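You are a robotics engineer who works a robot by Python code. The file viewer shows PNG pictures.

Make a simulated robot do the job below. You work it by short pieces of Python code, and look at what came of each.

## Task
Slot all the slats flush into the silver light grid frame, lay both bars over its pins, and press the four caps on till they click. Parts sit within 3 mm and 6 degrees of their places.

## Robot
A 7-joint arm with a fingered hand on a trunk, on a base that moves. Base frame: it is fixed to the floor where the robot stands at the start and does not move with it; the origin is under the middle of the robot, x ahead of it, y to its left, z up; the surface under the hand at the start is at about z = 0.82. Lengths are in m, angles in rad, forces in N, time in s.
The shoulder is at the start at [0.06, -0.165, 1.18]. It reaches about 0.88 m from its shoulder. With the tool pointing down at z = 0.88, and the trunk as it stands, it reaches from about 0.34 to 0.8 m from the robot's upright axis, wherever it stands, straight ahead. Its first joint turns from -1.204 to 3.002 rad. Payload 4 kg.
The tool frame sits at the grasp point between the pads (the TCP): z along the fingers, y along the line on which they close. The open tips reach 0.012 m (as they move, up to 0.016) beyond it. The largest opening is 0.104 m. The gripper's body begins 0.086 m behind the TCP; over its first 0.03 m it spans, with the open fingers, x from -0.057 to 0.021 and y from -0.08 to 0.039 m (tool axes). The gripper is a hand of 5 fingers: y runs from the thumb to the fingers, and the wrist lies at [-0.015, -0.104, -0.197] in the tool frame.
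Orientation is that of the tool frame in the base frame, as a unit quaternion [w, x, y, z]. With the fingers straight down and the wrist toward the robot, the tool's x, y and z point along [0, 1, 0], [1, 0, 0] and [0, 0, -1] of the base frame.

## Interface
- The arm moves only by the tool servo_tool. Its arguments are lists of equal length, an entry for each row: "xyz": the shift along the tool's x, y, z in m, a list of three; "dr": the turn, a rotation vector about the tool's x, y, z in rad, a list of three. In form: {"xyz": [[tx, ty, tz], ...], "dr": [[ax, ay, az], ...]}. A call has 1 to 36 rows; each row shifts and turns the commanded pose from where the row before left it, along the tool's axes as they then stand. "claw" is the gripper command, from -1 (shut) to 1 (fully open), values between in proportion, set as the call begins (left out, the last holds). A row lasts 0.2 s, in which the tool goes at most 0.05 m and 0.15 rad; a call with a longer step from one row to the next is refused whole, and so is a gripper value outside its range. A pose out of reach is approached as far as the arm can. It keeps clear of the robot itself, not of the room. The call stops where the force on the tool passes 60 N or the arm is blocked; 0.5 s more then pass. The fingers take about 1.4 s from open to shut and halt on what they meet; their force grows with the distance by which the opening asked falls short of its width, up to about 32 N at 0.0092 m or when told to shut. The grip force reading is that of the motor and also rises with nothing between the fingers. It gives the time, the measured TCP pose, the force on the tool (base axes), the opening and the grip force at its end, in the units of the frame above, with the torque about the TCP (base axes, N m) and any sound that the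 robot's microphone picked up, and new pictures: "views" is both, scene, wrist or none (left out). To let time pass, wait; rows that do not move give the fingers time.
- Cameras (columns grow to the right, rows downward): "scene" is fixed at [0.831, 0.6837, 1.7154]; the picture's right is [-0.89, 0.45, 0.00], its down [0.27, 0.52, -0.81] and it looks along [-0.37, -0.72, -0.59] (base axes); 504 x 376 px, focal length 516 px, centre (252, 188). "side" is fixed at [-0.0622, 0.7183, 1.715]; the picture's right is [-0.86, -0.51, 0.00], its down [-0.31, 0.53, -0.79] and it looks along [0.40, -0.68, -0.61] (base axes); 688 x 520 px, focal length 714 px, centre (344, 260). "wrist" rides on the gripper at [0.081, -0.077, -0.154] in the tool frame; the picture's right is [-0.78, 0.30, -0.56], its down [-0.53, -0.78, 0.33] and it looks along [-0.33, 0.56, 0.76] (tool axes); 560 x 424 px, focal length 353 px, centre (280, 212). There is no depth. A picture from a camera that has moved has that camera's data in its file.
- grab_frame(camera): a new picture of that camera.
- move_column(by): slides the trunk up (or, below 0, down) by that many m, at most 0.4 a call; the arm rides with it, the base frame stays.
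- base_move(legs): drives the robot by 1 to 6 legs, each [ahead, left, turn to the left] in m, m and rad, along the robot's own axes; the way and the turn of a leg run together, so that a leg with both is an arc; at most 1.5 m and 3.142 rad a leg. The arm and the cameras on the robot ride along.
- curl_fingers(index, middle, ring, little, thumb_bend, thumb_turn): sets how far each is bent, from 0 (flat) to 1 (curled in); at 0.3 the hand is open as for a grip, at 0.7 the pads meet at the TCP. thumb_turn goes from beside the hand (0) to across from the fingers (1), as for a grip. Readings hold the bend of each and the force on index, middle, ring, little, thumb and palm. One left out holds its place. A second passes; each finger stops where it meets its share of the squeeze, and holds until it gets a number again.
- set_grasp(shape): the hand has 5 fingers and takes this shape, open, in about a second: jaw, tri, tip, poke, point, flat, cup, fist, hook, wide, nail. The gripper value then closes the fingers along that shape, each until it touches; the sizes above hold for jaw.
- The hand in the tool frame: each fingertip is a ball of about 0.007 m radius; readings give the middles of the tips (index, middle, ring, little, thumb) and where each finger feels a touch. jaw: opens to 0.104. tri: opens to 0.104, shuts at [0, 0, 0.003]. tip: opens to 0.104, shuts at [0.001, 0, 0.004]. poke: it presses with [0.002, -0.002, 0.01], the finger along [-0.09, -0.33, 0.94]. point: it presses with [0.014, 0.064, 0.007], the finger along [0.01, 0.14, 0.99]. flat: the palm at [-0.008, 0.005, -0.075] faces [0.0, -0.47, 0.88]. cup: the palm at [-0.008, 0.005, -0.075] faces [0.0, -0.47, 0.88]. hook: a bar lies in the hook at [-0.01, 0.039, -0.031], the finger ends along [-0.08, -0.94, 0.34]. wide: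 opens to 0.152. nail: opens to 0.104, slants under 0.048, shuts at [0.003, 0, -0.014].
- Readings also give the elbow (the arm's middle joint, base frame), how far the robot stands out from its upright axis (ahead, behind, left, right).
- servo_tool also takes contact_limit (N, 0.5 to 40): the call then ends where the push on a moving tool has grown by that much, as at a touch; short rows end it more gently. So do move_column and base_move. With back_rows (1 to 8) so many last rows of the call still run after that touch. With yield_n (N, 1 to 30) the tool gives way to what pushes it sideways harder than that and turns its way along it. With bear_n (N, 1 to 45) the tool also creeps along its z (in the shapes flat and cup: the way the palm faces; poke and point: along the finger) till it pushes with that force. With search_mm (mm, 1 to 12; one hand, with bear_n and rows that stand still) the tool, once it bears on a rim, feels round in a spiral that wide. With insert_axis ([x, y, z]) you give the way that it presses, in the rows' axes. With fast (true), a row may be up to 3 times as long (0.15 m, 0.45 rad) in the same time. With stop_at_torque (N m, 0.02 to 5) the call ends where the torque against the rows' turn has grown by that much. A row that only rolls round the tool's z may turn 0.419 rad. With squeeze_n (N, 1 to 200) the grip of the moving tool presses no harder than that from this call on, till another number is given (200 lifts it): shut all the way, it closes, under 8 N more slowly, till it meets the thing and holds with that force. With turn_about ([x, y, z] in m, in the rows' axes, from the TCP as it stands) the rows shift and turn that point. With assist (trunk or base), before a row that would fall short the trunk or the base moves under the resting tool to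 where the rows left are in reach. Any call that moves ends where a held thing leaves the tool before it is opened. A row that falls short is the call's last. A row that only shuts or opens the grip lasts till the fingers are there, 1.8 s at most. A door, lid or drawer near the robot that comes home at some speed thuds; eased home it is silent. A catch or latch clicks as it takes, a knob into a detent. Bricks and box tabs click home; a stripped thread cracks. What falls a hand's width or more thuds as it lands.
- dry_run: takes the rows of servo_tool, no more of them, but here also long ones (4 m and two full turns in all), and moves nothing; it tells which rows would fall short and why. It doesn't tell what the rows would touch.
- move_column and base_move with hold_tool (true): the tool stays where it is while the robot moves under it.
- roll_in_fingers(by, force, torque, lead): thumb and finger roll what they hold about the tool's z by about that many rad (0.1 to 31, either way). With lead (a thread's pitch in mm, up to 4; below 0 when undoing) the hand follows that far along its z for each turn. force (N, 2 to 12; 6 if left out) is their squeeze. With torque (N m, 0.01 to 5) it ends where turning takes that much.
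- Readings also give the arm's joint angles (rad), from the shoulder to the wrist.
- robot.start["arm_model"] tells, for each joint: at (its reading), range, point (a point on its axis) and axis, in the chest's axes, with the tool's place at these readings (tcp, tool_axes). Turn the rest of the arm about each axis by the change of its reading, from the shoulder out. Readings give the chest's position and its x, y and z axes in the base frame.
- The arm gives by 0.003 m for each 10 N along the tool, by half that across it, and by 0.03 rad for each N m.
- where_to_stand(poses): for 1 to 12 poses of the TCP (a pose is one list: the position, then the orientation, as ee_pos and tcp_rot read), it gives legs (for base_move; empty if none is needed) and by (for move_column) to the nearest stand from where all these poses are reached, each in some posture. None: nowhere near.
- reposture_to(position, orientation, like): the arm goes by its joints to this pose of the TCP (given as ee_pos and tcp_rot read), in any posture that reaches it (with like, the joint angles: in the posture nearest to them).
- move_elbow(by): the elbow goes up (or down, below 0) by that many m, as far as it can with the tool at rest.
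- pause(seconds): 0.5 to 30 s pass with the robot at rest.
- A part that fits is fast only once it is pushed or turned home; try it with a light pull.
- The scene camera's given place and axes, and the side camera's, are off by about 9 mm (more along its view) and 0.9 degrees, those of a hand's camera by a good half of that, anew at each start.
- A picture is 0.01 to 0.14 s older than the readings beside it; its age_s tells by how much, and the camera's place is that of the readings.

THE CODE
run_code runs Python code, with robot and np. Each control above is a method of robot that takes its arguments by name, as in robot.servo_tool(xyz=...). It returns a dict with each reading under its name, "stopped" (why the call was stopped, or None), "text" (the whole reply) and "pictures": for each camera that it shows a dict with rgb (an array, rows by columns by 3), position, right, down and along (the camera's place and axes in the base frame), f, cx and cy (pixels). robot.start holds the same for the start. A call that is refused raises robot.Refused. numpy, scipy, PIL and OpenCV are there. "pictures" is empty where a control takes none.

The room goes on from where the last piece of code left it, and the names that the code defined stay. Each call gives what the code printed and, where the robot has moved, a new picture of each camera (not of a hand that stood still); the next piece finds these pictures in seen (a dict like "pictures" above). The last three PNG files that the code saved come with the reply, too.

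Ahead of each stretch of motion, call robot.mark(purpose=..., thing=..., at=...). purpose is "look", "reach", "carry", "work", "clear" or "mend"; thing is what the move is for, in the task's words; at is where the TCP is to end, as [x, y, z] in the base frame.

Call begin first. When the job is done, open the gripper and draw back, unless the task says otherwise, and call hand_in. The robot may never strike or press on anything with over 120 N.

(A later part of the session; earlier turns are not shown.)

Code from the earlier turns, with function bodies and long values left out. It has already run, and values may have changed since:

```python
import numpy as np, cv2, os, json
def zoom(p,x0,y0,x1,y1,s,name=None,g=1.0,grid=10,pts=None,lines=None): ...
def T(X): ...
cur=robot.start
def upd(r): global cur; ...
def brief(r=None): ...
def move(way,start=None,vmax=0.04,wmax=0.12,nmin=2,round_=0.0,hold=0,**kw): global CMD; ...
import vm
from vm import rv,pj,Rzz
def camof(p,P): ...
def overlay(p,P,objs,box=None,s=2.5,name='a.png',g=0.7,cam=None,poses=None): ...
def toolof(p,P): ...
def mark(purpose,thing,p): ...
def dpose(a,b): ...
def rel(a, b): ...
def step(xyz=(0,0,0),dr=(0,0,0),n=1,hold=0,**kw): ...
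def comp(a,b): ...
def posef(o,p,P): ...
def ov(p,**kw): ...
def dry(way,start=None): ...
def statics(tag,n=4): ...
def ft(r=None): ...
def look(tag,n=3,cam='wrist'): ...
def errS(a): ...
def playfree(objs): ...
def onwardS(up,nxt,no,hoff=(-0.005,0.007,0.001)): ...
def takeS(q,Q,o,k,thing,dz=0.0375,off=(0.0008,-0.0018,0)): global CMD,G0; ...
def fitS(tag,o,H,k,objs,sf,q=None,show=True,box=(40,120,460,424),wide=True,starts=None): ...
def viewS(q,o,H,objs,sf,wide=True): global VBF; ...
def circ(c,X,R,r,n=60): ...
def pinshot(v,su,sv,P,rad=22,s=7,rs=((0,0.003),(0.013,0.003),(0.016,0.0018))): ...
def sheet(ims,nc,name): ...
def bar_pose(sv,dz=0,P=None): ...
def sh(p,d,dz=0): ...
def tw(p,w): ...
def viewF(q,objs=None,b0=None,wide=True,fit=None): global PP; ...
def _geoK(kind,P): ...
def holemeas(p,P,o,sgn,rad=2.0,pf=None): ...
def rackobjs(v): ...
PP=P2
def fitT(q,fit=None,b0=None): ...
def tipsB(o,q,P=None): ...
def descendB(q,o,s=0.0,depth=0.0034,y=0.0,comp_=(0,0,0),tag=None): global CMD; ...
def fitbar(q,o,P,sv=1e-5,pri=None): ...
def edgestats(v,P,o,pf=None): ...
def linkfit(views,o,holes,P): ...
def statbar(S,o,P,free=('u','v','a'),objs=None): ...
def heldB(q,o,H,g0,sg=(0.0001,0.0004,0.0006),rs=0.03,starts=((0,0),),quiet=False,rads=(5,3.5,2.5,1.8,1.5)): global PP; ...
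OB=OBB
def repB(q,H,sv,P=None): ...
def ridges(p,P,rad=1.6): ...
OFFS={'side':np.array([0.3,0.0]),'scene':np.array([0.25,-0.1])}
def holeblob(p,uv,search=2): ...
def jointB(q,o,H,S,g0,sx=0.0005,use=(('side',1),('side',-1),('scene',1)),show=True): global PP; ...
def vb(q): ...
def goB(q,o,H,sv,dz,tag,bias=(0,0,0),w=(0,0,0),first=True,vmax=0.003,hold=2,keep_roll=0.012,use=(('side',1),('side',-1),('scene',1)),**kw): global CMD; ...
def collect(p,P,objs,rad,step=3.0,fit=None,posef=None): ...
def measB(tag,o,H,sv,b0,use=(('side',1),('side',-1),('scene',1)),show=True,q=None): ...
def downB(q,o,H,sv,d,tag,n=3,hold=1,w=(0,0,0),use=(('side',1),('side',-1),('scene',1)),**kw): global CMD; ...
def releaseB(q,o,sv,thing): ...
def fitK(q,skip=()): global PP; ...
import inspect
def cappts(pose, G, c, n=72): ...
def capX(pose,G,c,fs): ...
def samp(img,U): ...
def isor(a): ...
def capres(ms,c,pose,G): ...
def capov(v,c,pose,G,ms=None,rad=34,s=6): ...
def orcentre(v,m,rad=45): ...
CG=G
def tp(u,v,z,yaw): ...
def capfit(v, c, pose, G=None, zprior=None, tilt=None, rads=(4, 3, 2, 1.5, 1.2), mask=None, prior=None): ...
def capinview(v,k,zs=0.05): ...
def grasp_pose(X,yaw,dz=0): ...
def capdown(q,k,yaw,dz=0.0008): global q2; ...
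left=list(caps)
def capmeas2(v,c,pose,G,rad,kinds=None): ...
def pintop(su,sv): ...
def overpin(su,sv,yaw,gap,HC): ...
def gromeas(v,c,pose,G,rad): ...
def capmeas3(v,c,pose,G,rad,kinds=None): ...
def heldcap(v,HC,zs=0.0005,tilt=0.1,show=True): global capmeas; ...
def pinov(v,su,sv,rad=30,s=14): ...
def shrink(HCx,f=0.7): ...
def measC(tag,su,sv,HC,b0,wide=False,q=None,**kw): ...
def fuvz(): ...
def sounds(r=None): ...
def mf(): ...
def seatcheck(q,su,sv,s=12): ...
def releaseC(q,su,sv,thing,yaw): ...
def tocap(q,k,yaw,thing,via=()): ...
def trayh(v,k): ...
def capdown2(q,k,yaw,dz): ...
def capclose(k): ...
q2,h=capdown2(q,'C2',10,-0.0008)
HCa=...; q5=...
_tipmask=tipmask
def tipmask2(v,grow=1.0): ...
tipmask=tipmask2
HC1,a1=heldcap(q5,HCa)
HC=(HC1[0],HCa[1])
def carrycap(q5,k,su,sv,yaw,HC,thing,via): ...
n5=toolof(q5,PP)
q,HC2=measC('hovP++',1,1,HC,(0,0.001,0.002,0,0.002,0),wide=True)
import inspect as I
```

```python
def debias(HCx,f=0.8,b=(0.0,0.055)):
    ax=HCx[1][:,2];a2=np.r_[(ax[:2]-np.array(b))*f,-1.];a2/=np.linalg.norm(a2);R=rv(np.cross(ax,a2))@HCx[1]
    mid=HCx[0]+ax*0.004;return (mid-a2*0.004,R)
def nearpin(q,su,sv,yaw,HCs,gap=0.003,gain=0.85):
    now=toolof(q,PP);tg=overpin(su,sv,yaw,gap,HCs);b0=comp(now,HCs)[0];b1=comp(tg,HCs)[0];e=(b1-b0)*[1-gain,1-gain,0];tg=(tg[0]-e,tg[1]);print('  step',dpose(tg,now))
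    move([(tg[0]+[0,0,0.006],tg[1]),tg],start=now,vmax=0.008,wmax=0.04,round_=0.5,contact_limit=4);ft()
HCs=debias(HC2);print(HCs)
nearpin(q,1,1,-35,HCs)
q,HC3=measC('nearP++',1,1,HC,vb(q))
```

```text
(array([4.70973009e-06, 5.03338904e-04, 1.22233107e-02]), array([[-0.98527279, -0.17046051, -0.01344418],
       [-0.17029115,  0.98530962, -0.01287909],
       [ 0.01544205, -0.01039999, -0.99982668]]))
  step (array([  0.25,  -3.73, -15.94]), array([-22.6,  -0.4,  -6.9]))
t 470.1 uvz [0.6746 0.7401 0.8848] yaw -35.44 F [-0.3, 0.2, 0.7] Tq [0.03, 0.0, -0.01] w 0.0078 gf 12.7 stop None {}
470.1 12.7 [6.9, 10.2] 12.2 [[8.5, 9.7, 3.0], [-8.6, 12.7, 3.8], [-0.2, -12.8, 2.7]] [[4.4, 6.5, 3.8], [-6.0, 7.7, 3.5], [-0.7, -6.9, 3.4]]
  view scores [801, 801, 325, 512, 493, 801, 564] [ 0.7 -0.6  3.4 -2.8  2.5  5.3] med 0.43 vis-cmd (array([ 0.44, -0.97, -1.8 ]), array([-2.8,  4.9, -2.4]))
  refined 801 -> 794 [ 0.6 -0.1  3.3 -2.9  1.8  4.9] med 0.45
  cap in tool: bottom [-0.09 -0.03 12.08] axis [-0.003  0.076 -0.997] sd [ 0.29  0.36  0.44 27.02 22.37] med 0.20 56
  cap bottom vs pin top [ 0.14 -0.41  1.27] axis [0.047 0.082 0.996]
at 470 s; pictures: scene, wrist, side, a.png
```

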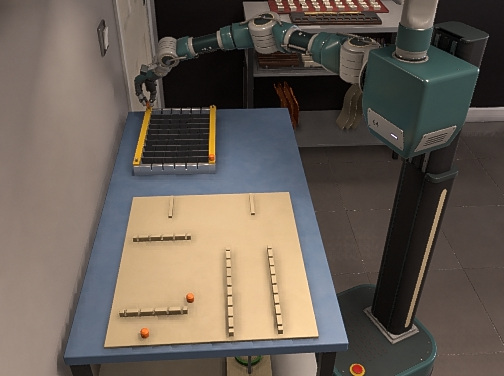

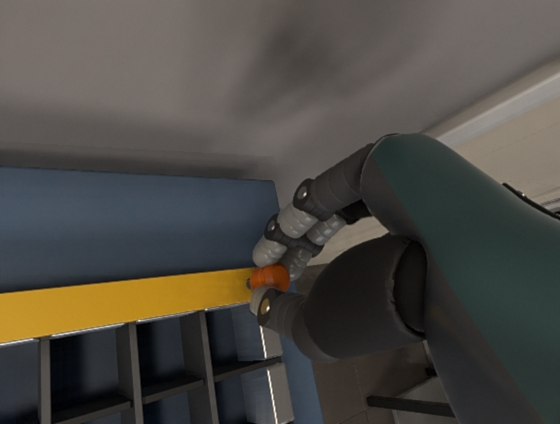

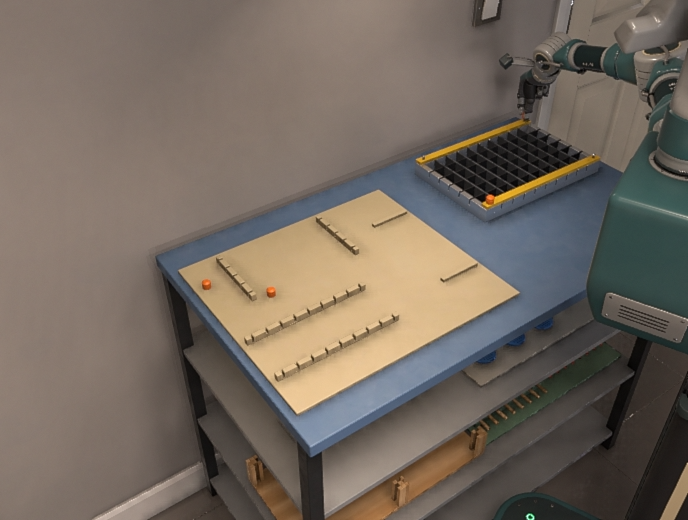

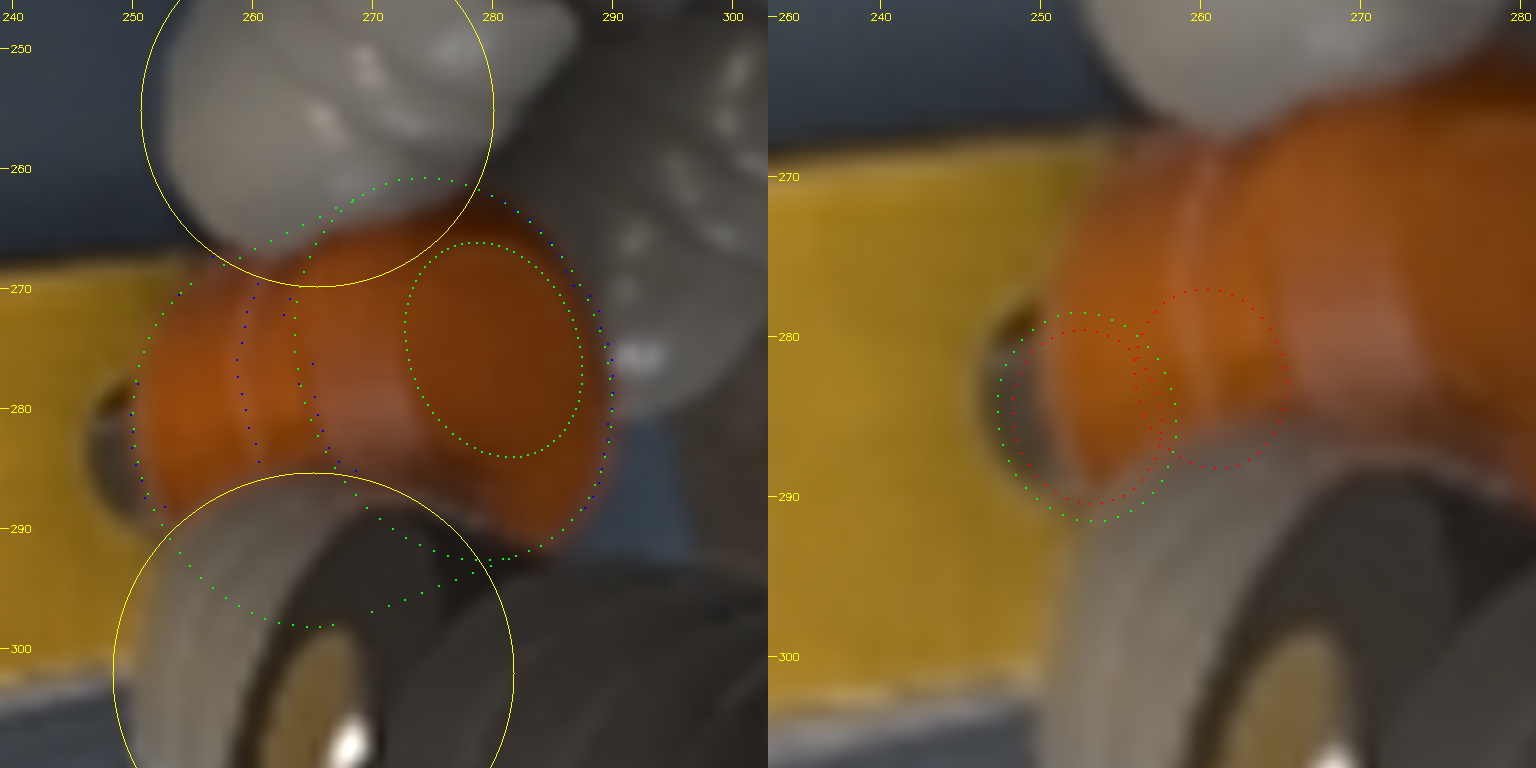

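```python
def sink(q,lat=(0,0),bear=4.5,n=3,hold=4,w=(0,0,0)):
    now=toolof(q,PP);Rt=now[1];F=vm.opose('F',PP);ax=Rt.T@(-F[1][:,2]);dv=Rt.T@(F[1]@[lat[0],lat[1],0]);w=Rt.T@np.array(w,float)
    rows=[[float(a)/n for a in dv]]*n+[[0.,0.,0.]]*hold;drs=[[float(a)/n for a in w]]*n+[[0.,0.,0.]]*hold
    kw=dict(turn_about=[0.,0.,0.011]) if np.any(w) else {}
    upd(robot.servo_tool(xyz=rows,dr=drs,bear_n=bear,insert_axis=[float(a) for a in ax],**kw));brief();ft();print('  F uvz',fuvz(),'mean',mf(),sounds());return ax
mark('work','second cap',overpin(1,1,-35,-0.009,HC)[0])
ax=sink(q,(-0.0003,0.0003),n=2,hold=5)
q,HC4=measC('onP++',1,1,HC,vb(q))
```

```text
t 472.0 uvz [0.6742 0.7393 0.8775] yaw -35.30 F [0.9, -0.2, 3.2] Tq [0.02, -0.01, 0.0] w 0.0083 gf 13.3 stop None {}
472.0 13.3 [6.1, 9.2] 11.8 [[8.5, 9.7, 3.0], [-8.9, 11.3, 3.1], [-0.2, -12.8, 2.7]] [[5.1, 6.6, 4.1], [-6.2, 8.2, 2.8], [-0.4, -6.8, 3.1]]
  F uvz [-0.2  0.9  3.2] mean [-0.  -0.1  1.5] []
  view scores [593, 352, 740, 593, 49, 606, 740] [-0.3  1.2  1.1 -3.2  4.  -1.5] med 0.45 vis-cmd (array([ -0.25,  -0.53, -10.16]), array([-0.7,  6.1, -7.9]))
  refined 738 -> 722 [-0.6  1.   1.2 -2.2  3.2 -1. ] med 0.45
  cap in tool: bottom [-0.37  0.45 12.02] axis [-0.009  0.063 -0.998] sd [ 0.27  0.33  0.44 22.89 23.91] med 0.21 57
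  cap bottom vs pin top [-0.23 -0.13 -6.8 ] axis [0.045 0.065 0.997]
at 472 s; pictures: scene, wrist, side, a.png
```

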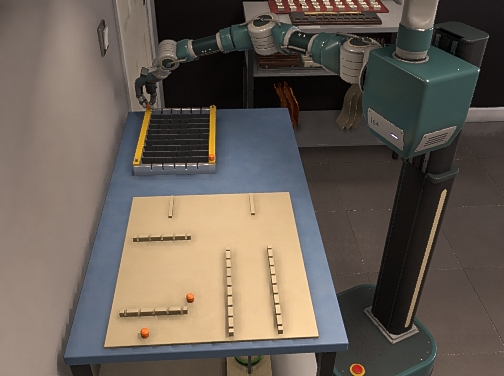

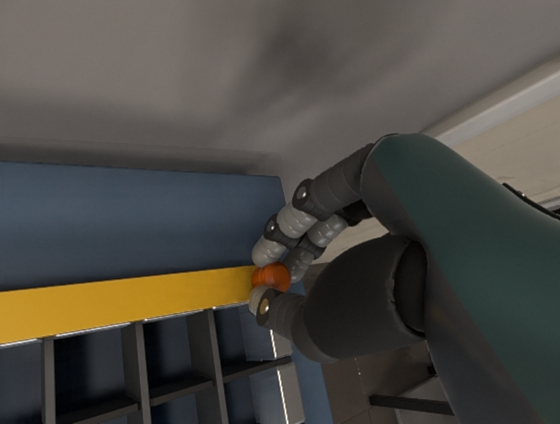

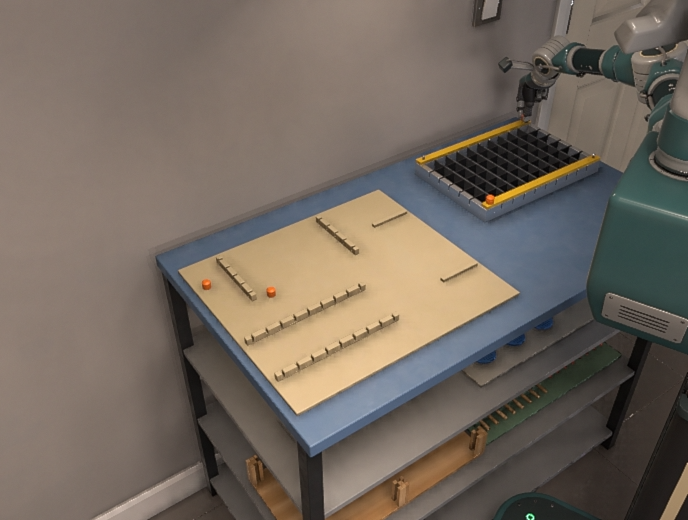

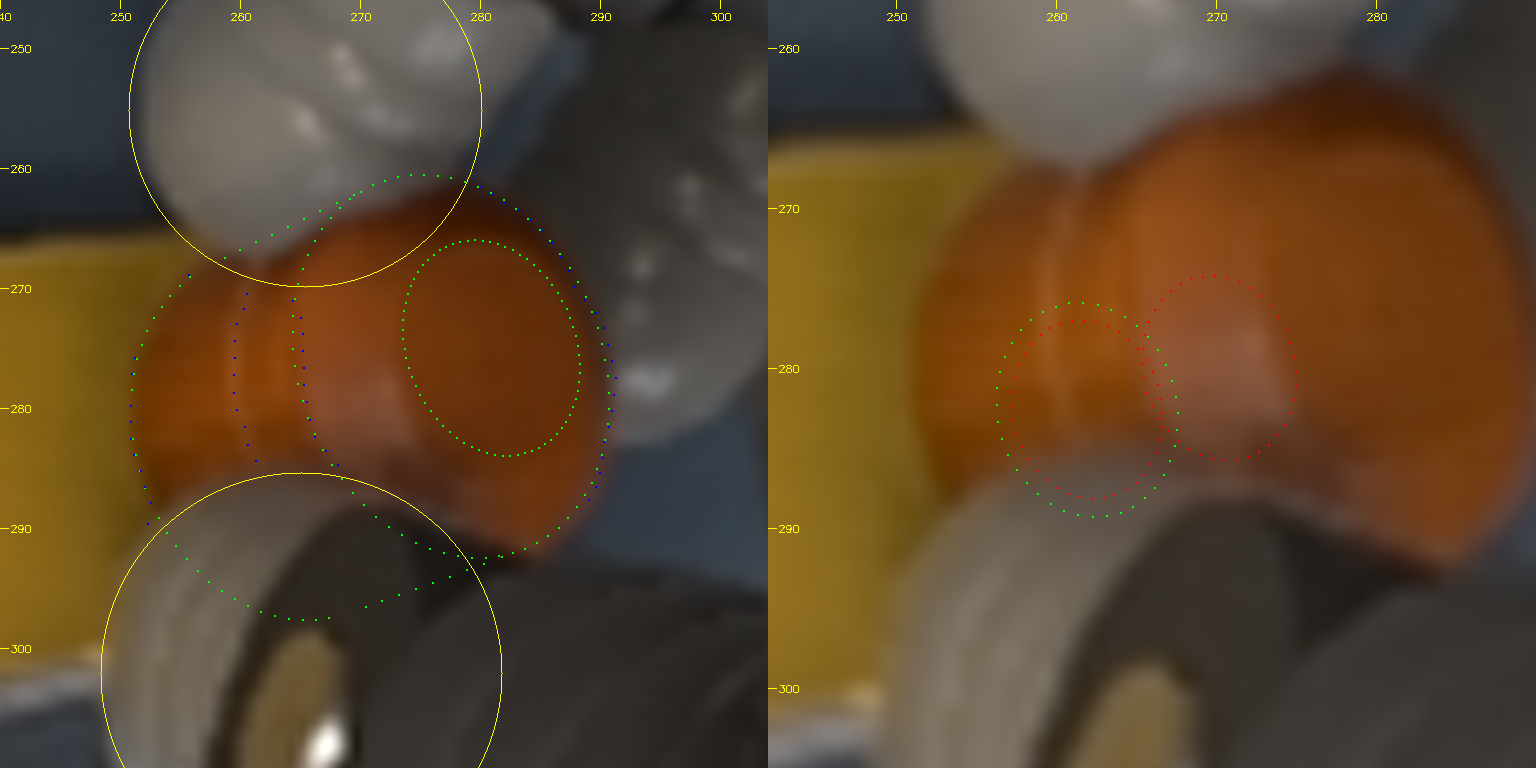

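```python
def press(ax,bear=18,n=6):
    rows=[[0.,0.,0.]]*n
    upd(robot.servo_tool(xyz=rows,dr=rows,bear_n=bear,insert_axis=[float(a) for a in ax]));brief();ft();print('  F uvz',fuvz(),'mean',mf(),sounds());return cur.get('heard')
def pull(ax,want=3.0,k=1.6):
    f=fuvz()[2];d=(f+want)/k/1000;z0=T(np.array(cur['ee_pos']))[2]
    step(tuple(-ax*d),n=6,hold=2);ft();print('  lifted',round(d*1000,1),'F',fuvz(),'mean',mf(),sounds(),'rose %.1f'%((T(np.array(cur['ee_pos']))[2]-z0)*1000))
hd=press(ax)
qp=look('pressP++')
if hd:
    pull(ax);qq=look('pullP++');sheet([zoom(q,225,245,305,315,6,None,0.8),zoom(qp,225,245,305,315,6,None,0.8),zoom(qq,225,245,305,315,6,None,0.8)],3,'a.png')
```

```text
t 473.6 uvz [0.6742 0.74   0.8722] yaw -35.33 F [-1.0, 1.3, 15.8] Tq [-0.09, 0.05, 0.01] w 0.0094 gf 13.1 stop None {'heard': 'snap'}
473.6 13.1 [5.7, 12.2] 13.1 [[9.0, 8.0, 3.8], [-8.2, 10.0, 1.7], [-1.2, -11.3, 2.7]] [[5.7, 6.2, 3.2], [-6.7, 7.5, 6.0], [0.3, -7.2, 1.9]]
  F uvz [-0.8 -1.4 15.8] mean [-0.3 -0.6 12.2] ['heard: snap']
t 475.2 uvz [0.6743 0.7404 0.8742] yaw -35.44 F [-0.1, 2.3, -3.8] Tq [0.02, -0.01, -0.05] w 0.0081 gf 13.2 stop None {}
475.2 13.2 [5.4, 8.5] 12.5 [[8.5, 9.2, 4.4], [-9.4, 11.1, 2.9], [-0.2, -13.1, 2.9]] [[5.8, 5.7, 1.5], [-6.0, 7.3, 3.1], [-0.4, -8.5, 3.0]]
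  lifted 11.8 F [-2.1 -1.  -3.8] mean [-1.1 -1.9 -2.6] [] rose 2.0
at 475 s; pictures: scene, wrist, side, a.png
```

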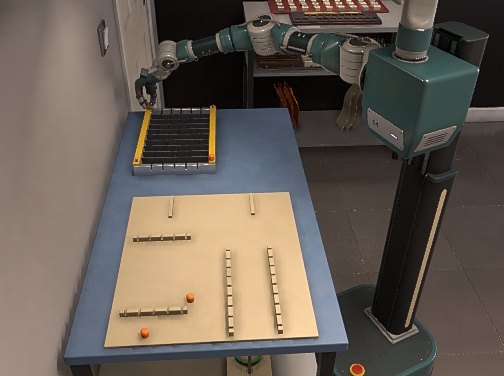

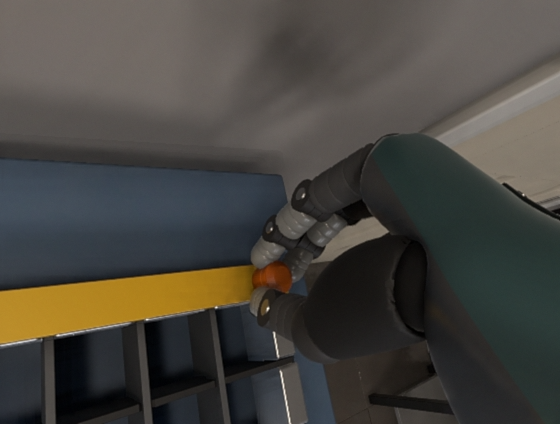

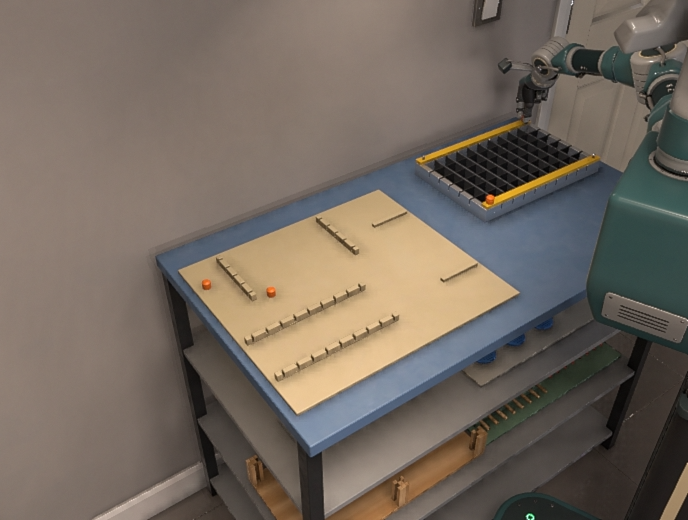

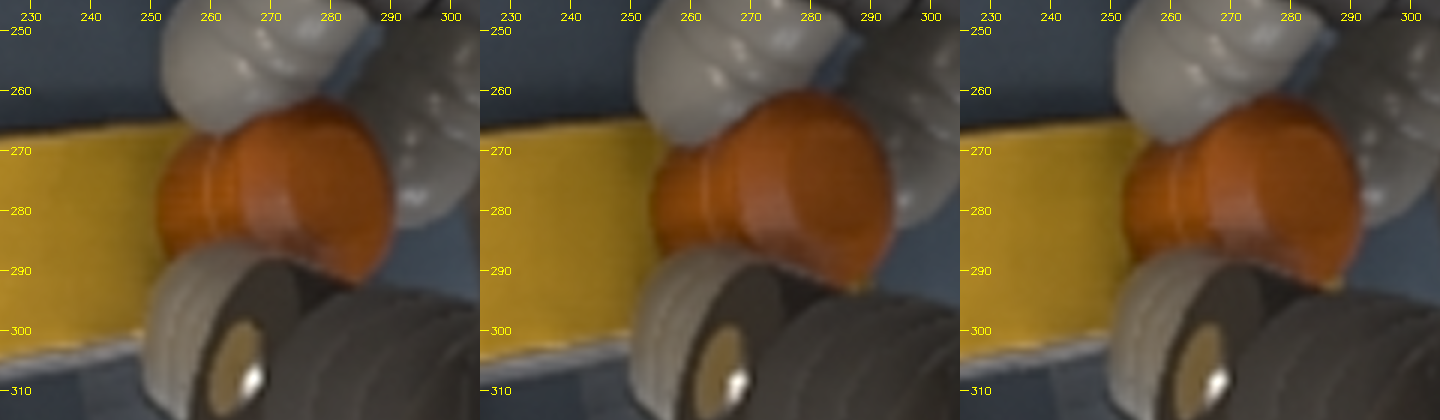

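```python
for j in range(6): PP[f"{qq['tag']}.{j}"]=0.0
q=releaseC(qq,1,1,'second cap',-35)
```

```text
t 476.7 uvz [0.674  0.7393 0.8746] yaw -35.44 F [0.1, 0.5, 0.3] Tq [0.03, 0.01, -0.01] w 0.0259 gf 0.0 stop None {}
476.7 0.0 [0.0, 0.1] 0.1 [[9.2, 20.6, 4.5], [-9.0, 19.6, 3.8], [0.7, -22.3, 2.8]] 
[-0.5 -0.1  0.3] []
t 478.1 uvz [0.6745 0.7399 0.9135] yaw -34.82 F [-0.2, 0.1, 1.1] Tq [-0.02, 0.02, 0.0] w 0.0259 gf 0.1 stop None {}
  view scores [1156, 1156, 649, 591, 1156, 1156, 1156, 937, 615, 591, 749, 1156, 1156] [  0.8   4.6   1.  -19.2   0.2  -1.7] med 0.38 vis-cmd (array([ 0.35,  0.91, -0.05]), array([-22.4,   5.3,   0.8]))
  refined 1150 -> 1288 [ 0.7  0.8  0.7 -4.6 -1.2 -0.8] med 0.34
  cap 1 1 vs seat on bar [-0.03 -0.36  1.43] [0.19 0.07 0.35] med 0.16 70
at 478 s; pictures: scene, wrist, side, a.png
```

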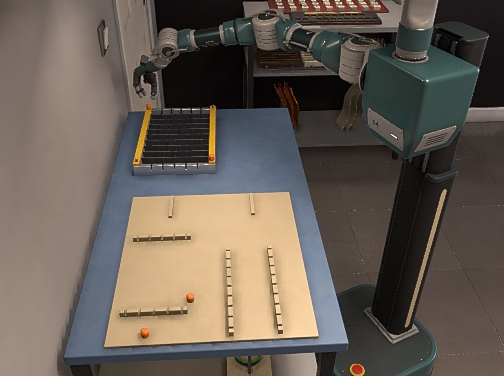

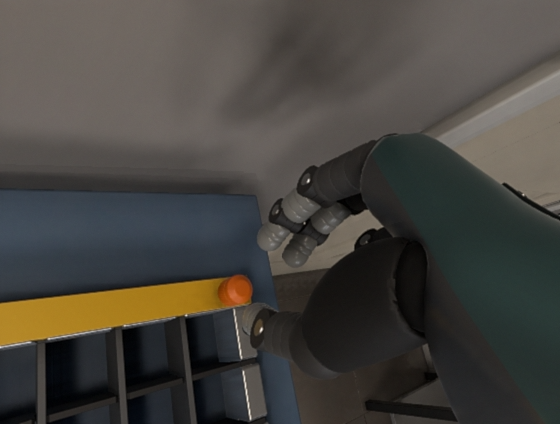

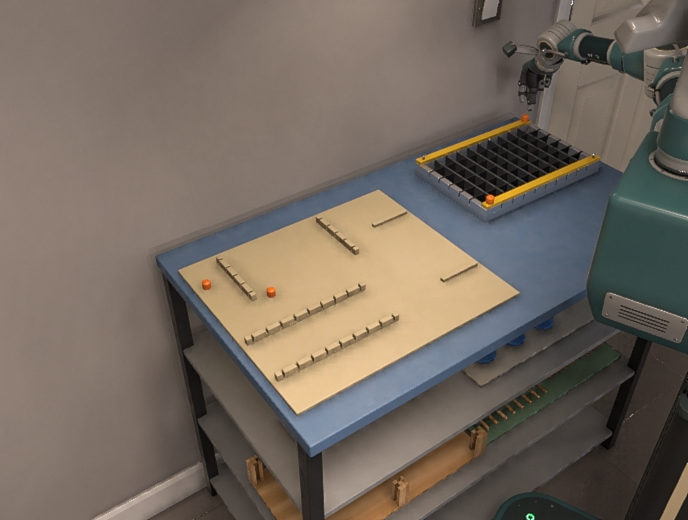

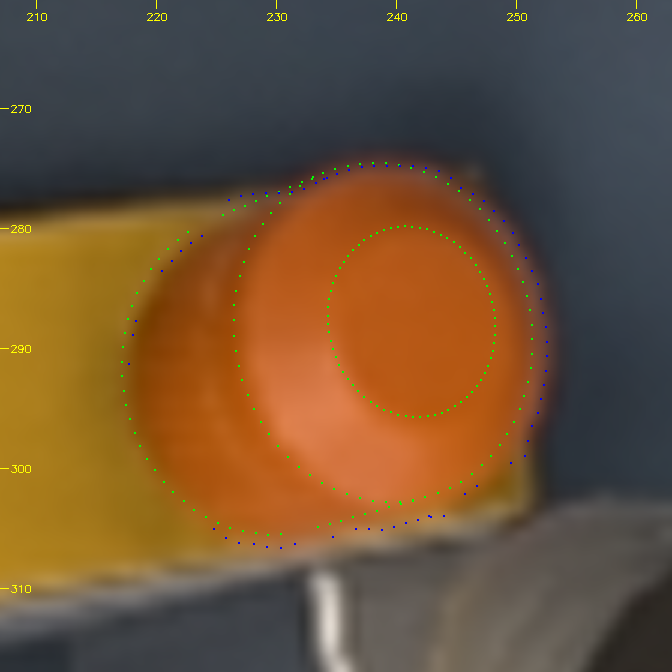

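```python
ov(q,objs=OB,box=(150,250,300,424),s=6,name='a.png')
S=statics('cap2',12);F=vm.opose('F',PP);ims=[]
print(OFFS)
for cam in ('side','scene'):
    v=S[cam];c=camof(v,PP)
    for su,sv in ((-1,-1),(1,1)):
        p0=(F[0]+F[1]@[su*PP['pu'],sv*PP['pv'],0.0076],F[1]);m=pj(c,p0[0]+[0,0,0.007]);x0,y0=int(m[0])-12,int(m[1])-12;s=18
        a=zoom(v,x0,y0,x0+24,y0+24,s,None,0.8);u,nn=capX(p0,CG,c,cappts(p0,CG,c));u=u+np.array(OFFS[cam])
        for w in u:
            i=((w-[x0,y0])*s).astype(int);a[i[1]:i[1]+2,i[0]:i[0]+2]=(0,255,0)
        ims.append(a)
sheet(ims,2,'b.png')
```

```text
{'side': array([0.3, 0. ]), 'scene': array([ 0.25, -0.1 ])}
at 478 s; pictures: a.png, b.png
```

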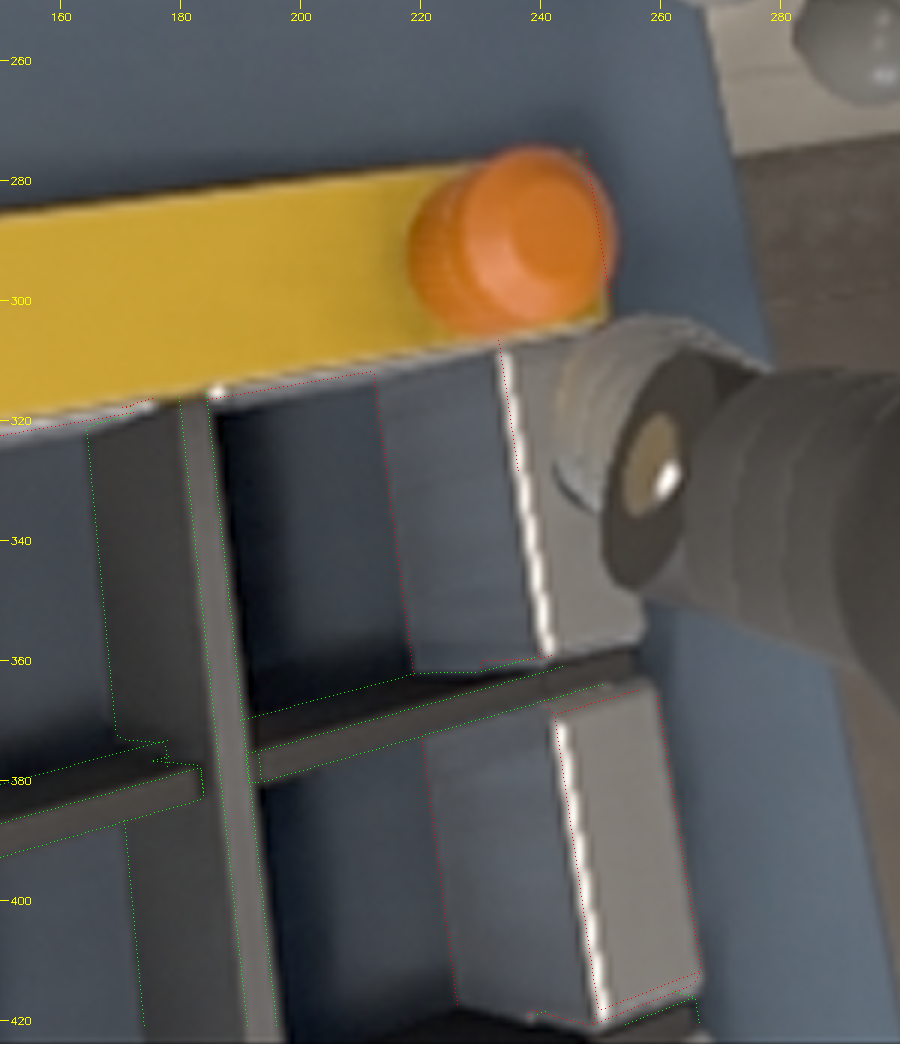

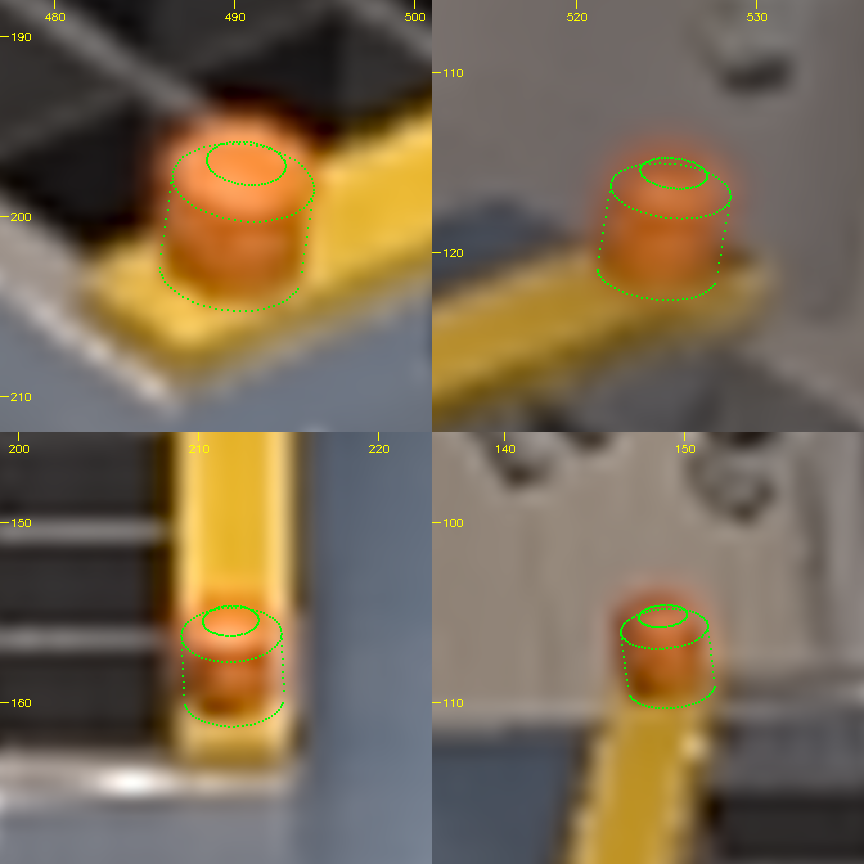

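```python
PP['C1.u'],PP['C1.v']=-0.1703,0.5665
PP['C0.u'],PP['C0.v']=-0.2606,0.6570
q=tocap(q,'C1',10,'third cap',via=[tp(0.60,0.72,0.925,-31)])
```

```text
every row is in reach
t 483.7 uvz [-0.1708  0.5661  0.8804] yaw 10.11 F [0.0, -1.2, -0.2] Tq [-0.01, 0.02, -0.03] w 0.0259 gf 0.1 stop None {}
   C0 [-0.2614  0.6543  0.8329] [ 73.59 103.09  50.34] [0.12 0.69 0.73] 0.06 90
   C1 [-0.1724  0.5656  0.8327] [ 1.47  0.18 49.  ] [0.22 0.31 0.66] 0.06 90
at 484 s; pictures: scene, wrist, side, a.png
```

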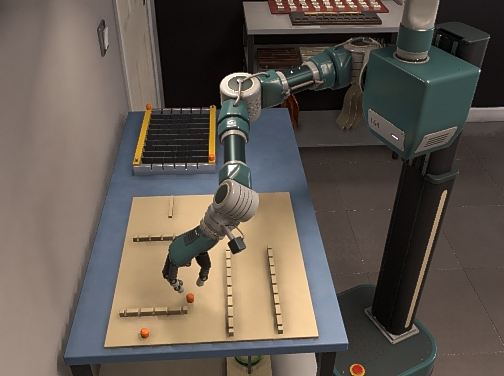

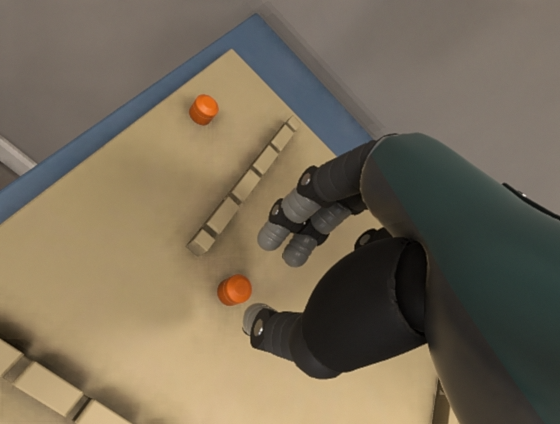

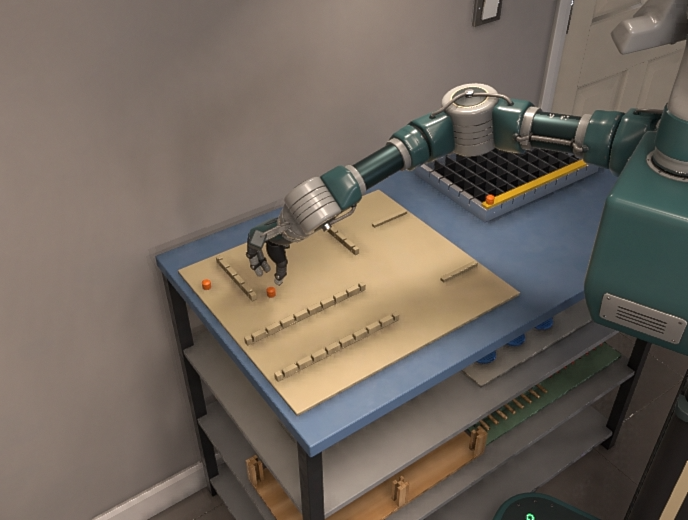

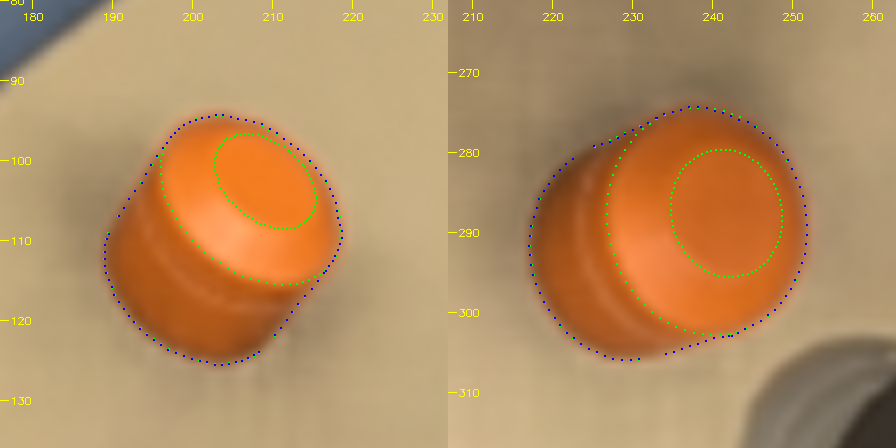

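```python
q2,h=capdown2(q,'C1',10,-0.0006)
if 0.0112<h[0][2]<0.0139 and abs(h[0][0]+0.0004)<0.002 and abs(h[0][1]-0.0005)<0.0025:
    q5=capclose('C1');HCa=(np.array([-0.0005,0,h[0][2]]),h[1]);HC1,a1=heldcap(q5,HCa);sheet([a1],1,'a.png')
```

```text
step (array([ -1.88,  -0.49, -36.79]), array([-13.2,  -3.8,  -0.9]))
t 485.8 uvz [-0.1722  0.5651  0.84  ] yaw 10.11 F [0.1, -0.1, 0.0] Tq [-0.01, -0.01, 0.01] w 0.0259 gf 0.0 stop None {}
  tray [0.8314] own 0.831 cap bottom in tool [ 0.15  0.49 10.95]
at 486 s; pictures: scene, wrist, side
```

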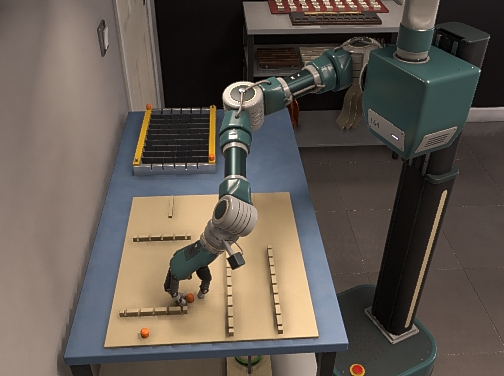

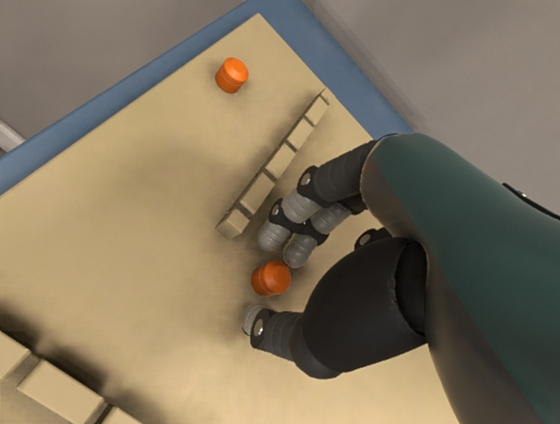

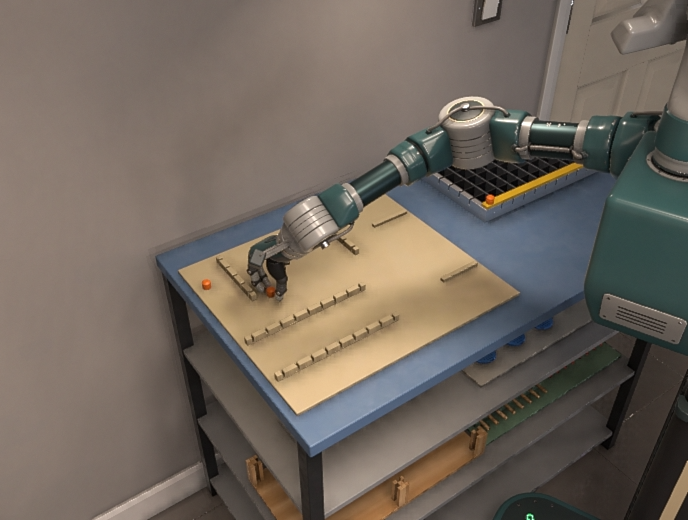

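```python
step((0,0,-0.0014),n=1,hold=4,claw=-1,squeeze_n=13);ft();print(fuvz())
q5=look('gripC1');n5=toolof(q5,PP)
r0a=capinview(q2,'C0');r0b=capinview(q5,'C0');n2=toolof(q2,PP)
print('C0 in tool before/after',np.round(rel(n2,r0a[0])[0]*1000,2),np.round(rel(n5,r0b[0])[0]*1000,2),'readings dz',(n5[0]-n2[0])*1000)
HCa=(np.array([-0.0005,0,h[0][2]+n5[0][2]-n2[0][2]]),h[1]);HC1,a1=heldcap(q5,HCa,zs=0.0008);sheet([a1],1,'a.png')
```

```text
t 487.3 uvz [-0.1729  0.5641  0.8433] yaw 10.11 F [0.8, 0.1, 0.6] Tq [0.01, 0.0, -0.01] w 0.0089 gf 12.7 stop None {}
487.3 12.7 [6.4, 7.6] 12.2 [[8.1, 11.1, 4.5], [-9.4, 14.4, 4.1], [-0.3, -9.3, 3.5]] [[6.1, 8.7, 4.8], [-6.8, 9.8, 4.4], [-0.8, -4.8, 2.7]]
[-0.4  0.7  0.6]
C0 in tool before/after [ 72.08 103.14  10.58] [ 70.94 103.97  11.83] readings dz [-1.64850349 -1.03233767  1.49874612]
  cap in tool: bottom [-0.93  1.45 12.54] axis [-0.01   0.126 -0.992] sd [ 0.32  0.44  0.65 24.97 18.81] med 0.14 50
at 487 s; pictures: scene, wrist, side, a.png
```

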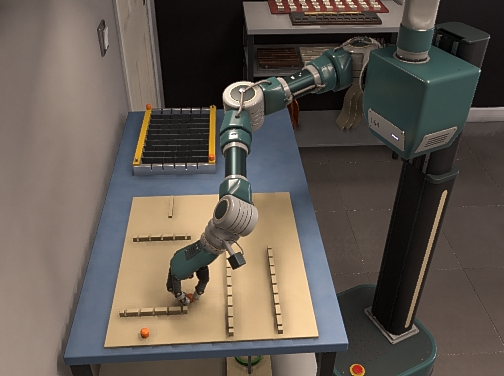

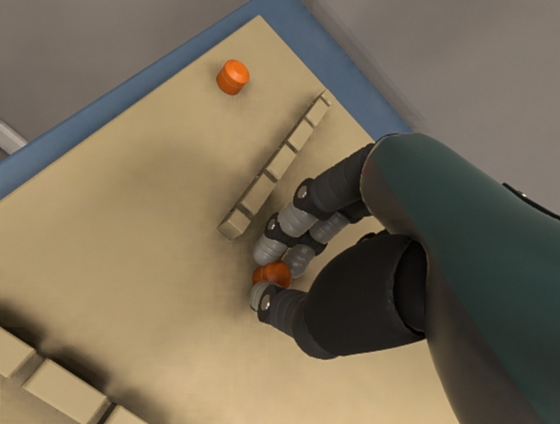

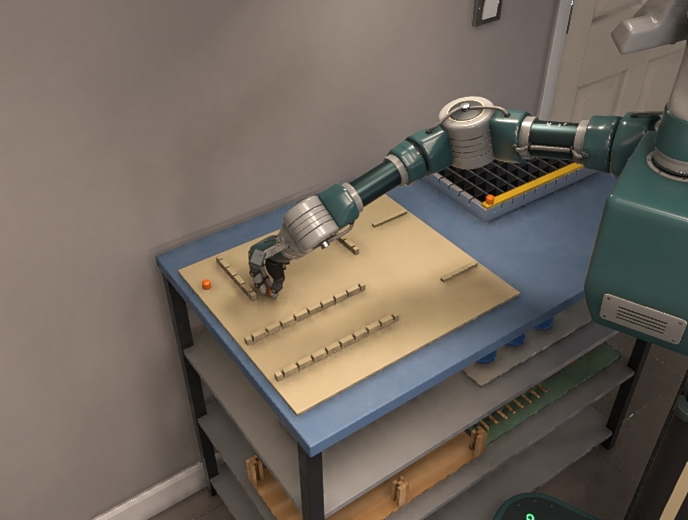

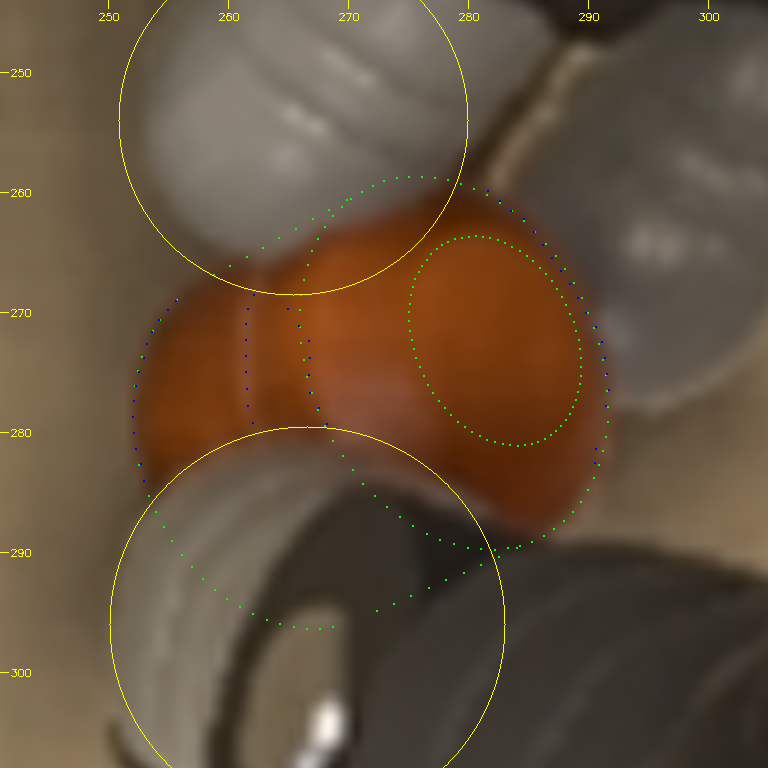

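```python
HC=debias(HC1,0.7)
carrycap(q5,'C1',1,-1,-25,HC,'third cap',[tp(n5[0][0]+0.06,n5[0][1]-0.003,0.918,7)])
q,HC2=measC('hovP+-',1,-1,HC,(0,0.001,0.002,0,0.002,0),wide=True)
ov(q,objs=OB,box=(0,60,470,424),s=2.4,name='b.png')
```

```text
every row is in reach
t 492.8 uvz [0.669  0.5192 0.9002] yaw -24.66 F [-0.3, -0.3, -0.4] Tq [-0.01, 0.01, 0.01] w 0.0089 gf 12.8 stop None {}
492.8 12.8 [5.7, 7.6] 11.5 [[8.8, 9.4, 4.4], [-9.5, 13.1, 2.9], [1.6, -11.2, 3.0]] [[5.3, 7.9, 4.5], [-6.2, 9.5, 3.3], [-0.2, -5.0, 3.5]]
  view scores [4208, 4208, 4208, 4208, 4208, 4208, 4208, 2387, 2281, 1955, 2282, 4208, 4208] [ 0.3  2.1  1.6 -5.2  1.   0.5] med 0.27 vis-cmd (array([-2.86,  1.57, -0.7 ]), array([-6.8,  3.3,  3.9]))
  refined 4208 -> 4356 [ 0.4  2.4  1.  -5.4  0.3  0.3] med 0.26
  cap in tool: bottom [-0.68  1.29 12.56] axis [ 0.007  0.082 -0.997] sd [ 0.23  0.35  0.45 25.93 23.03] med 0.16 51
  cap bottom vs pin top [-3.16  1.32 16.71] axis [0.004 0.042 0.999]
at 493 s; pictures: scene, wrist, side, a.png, b.png
```

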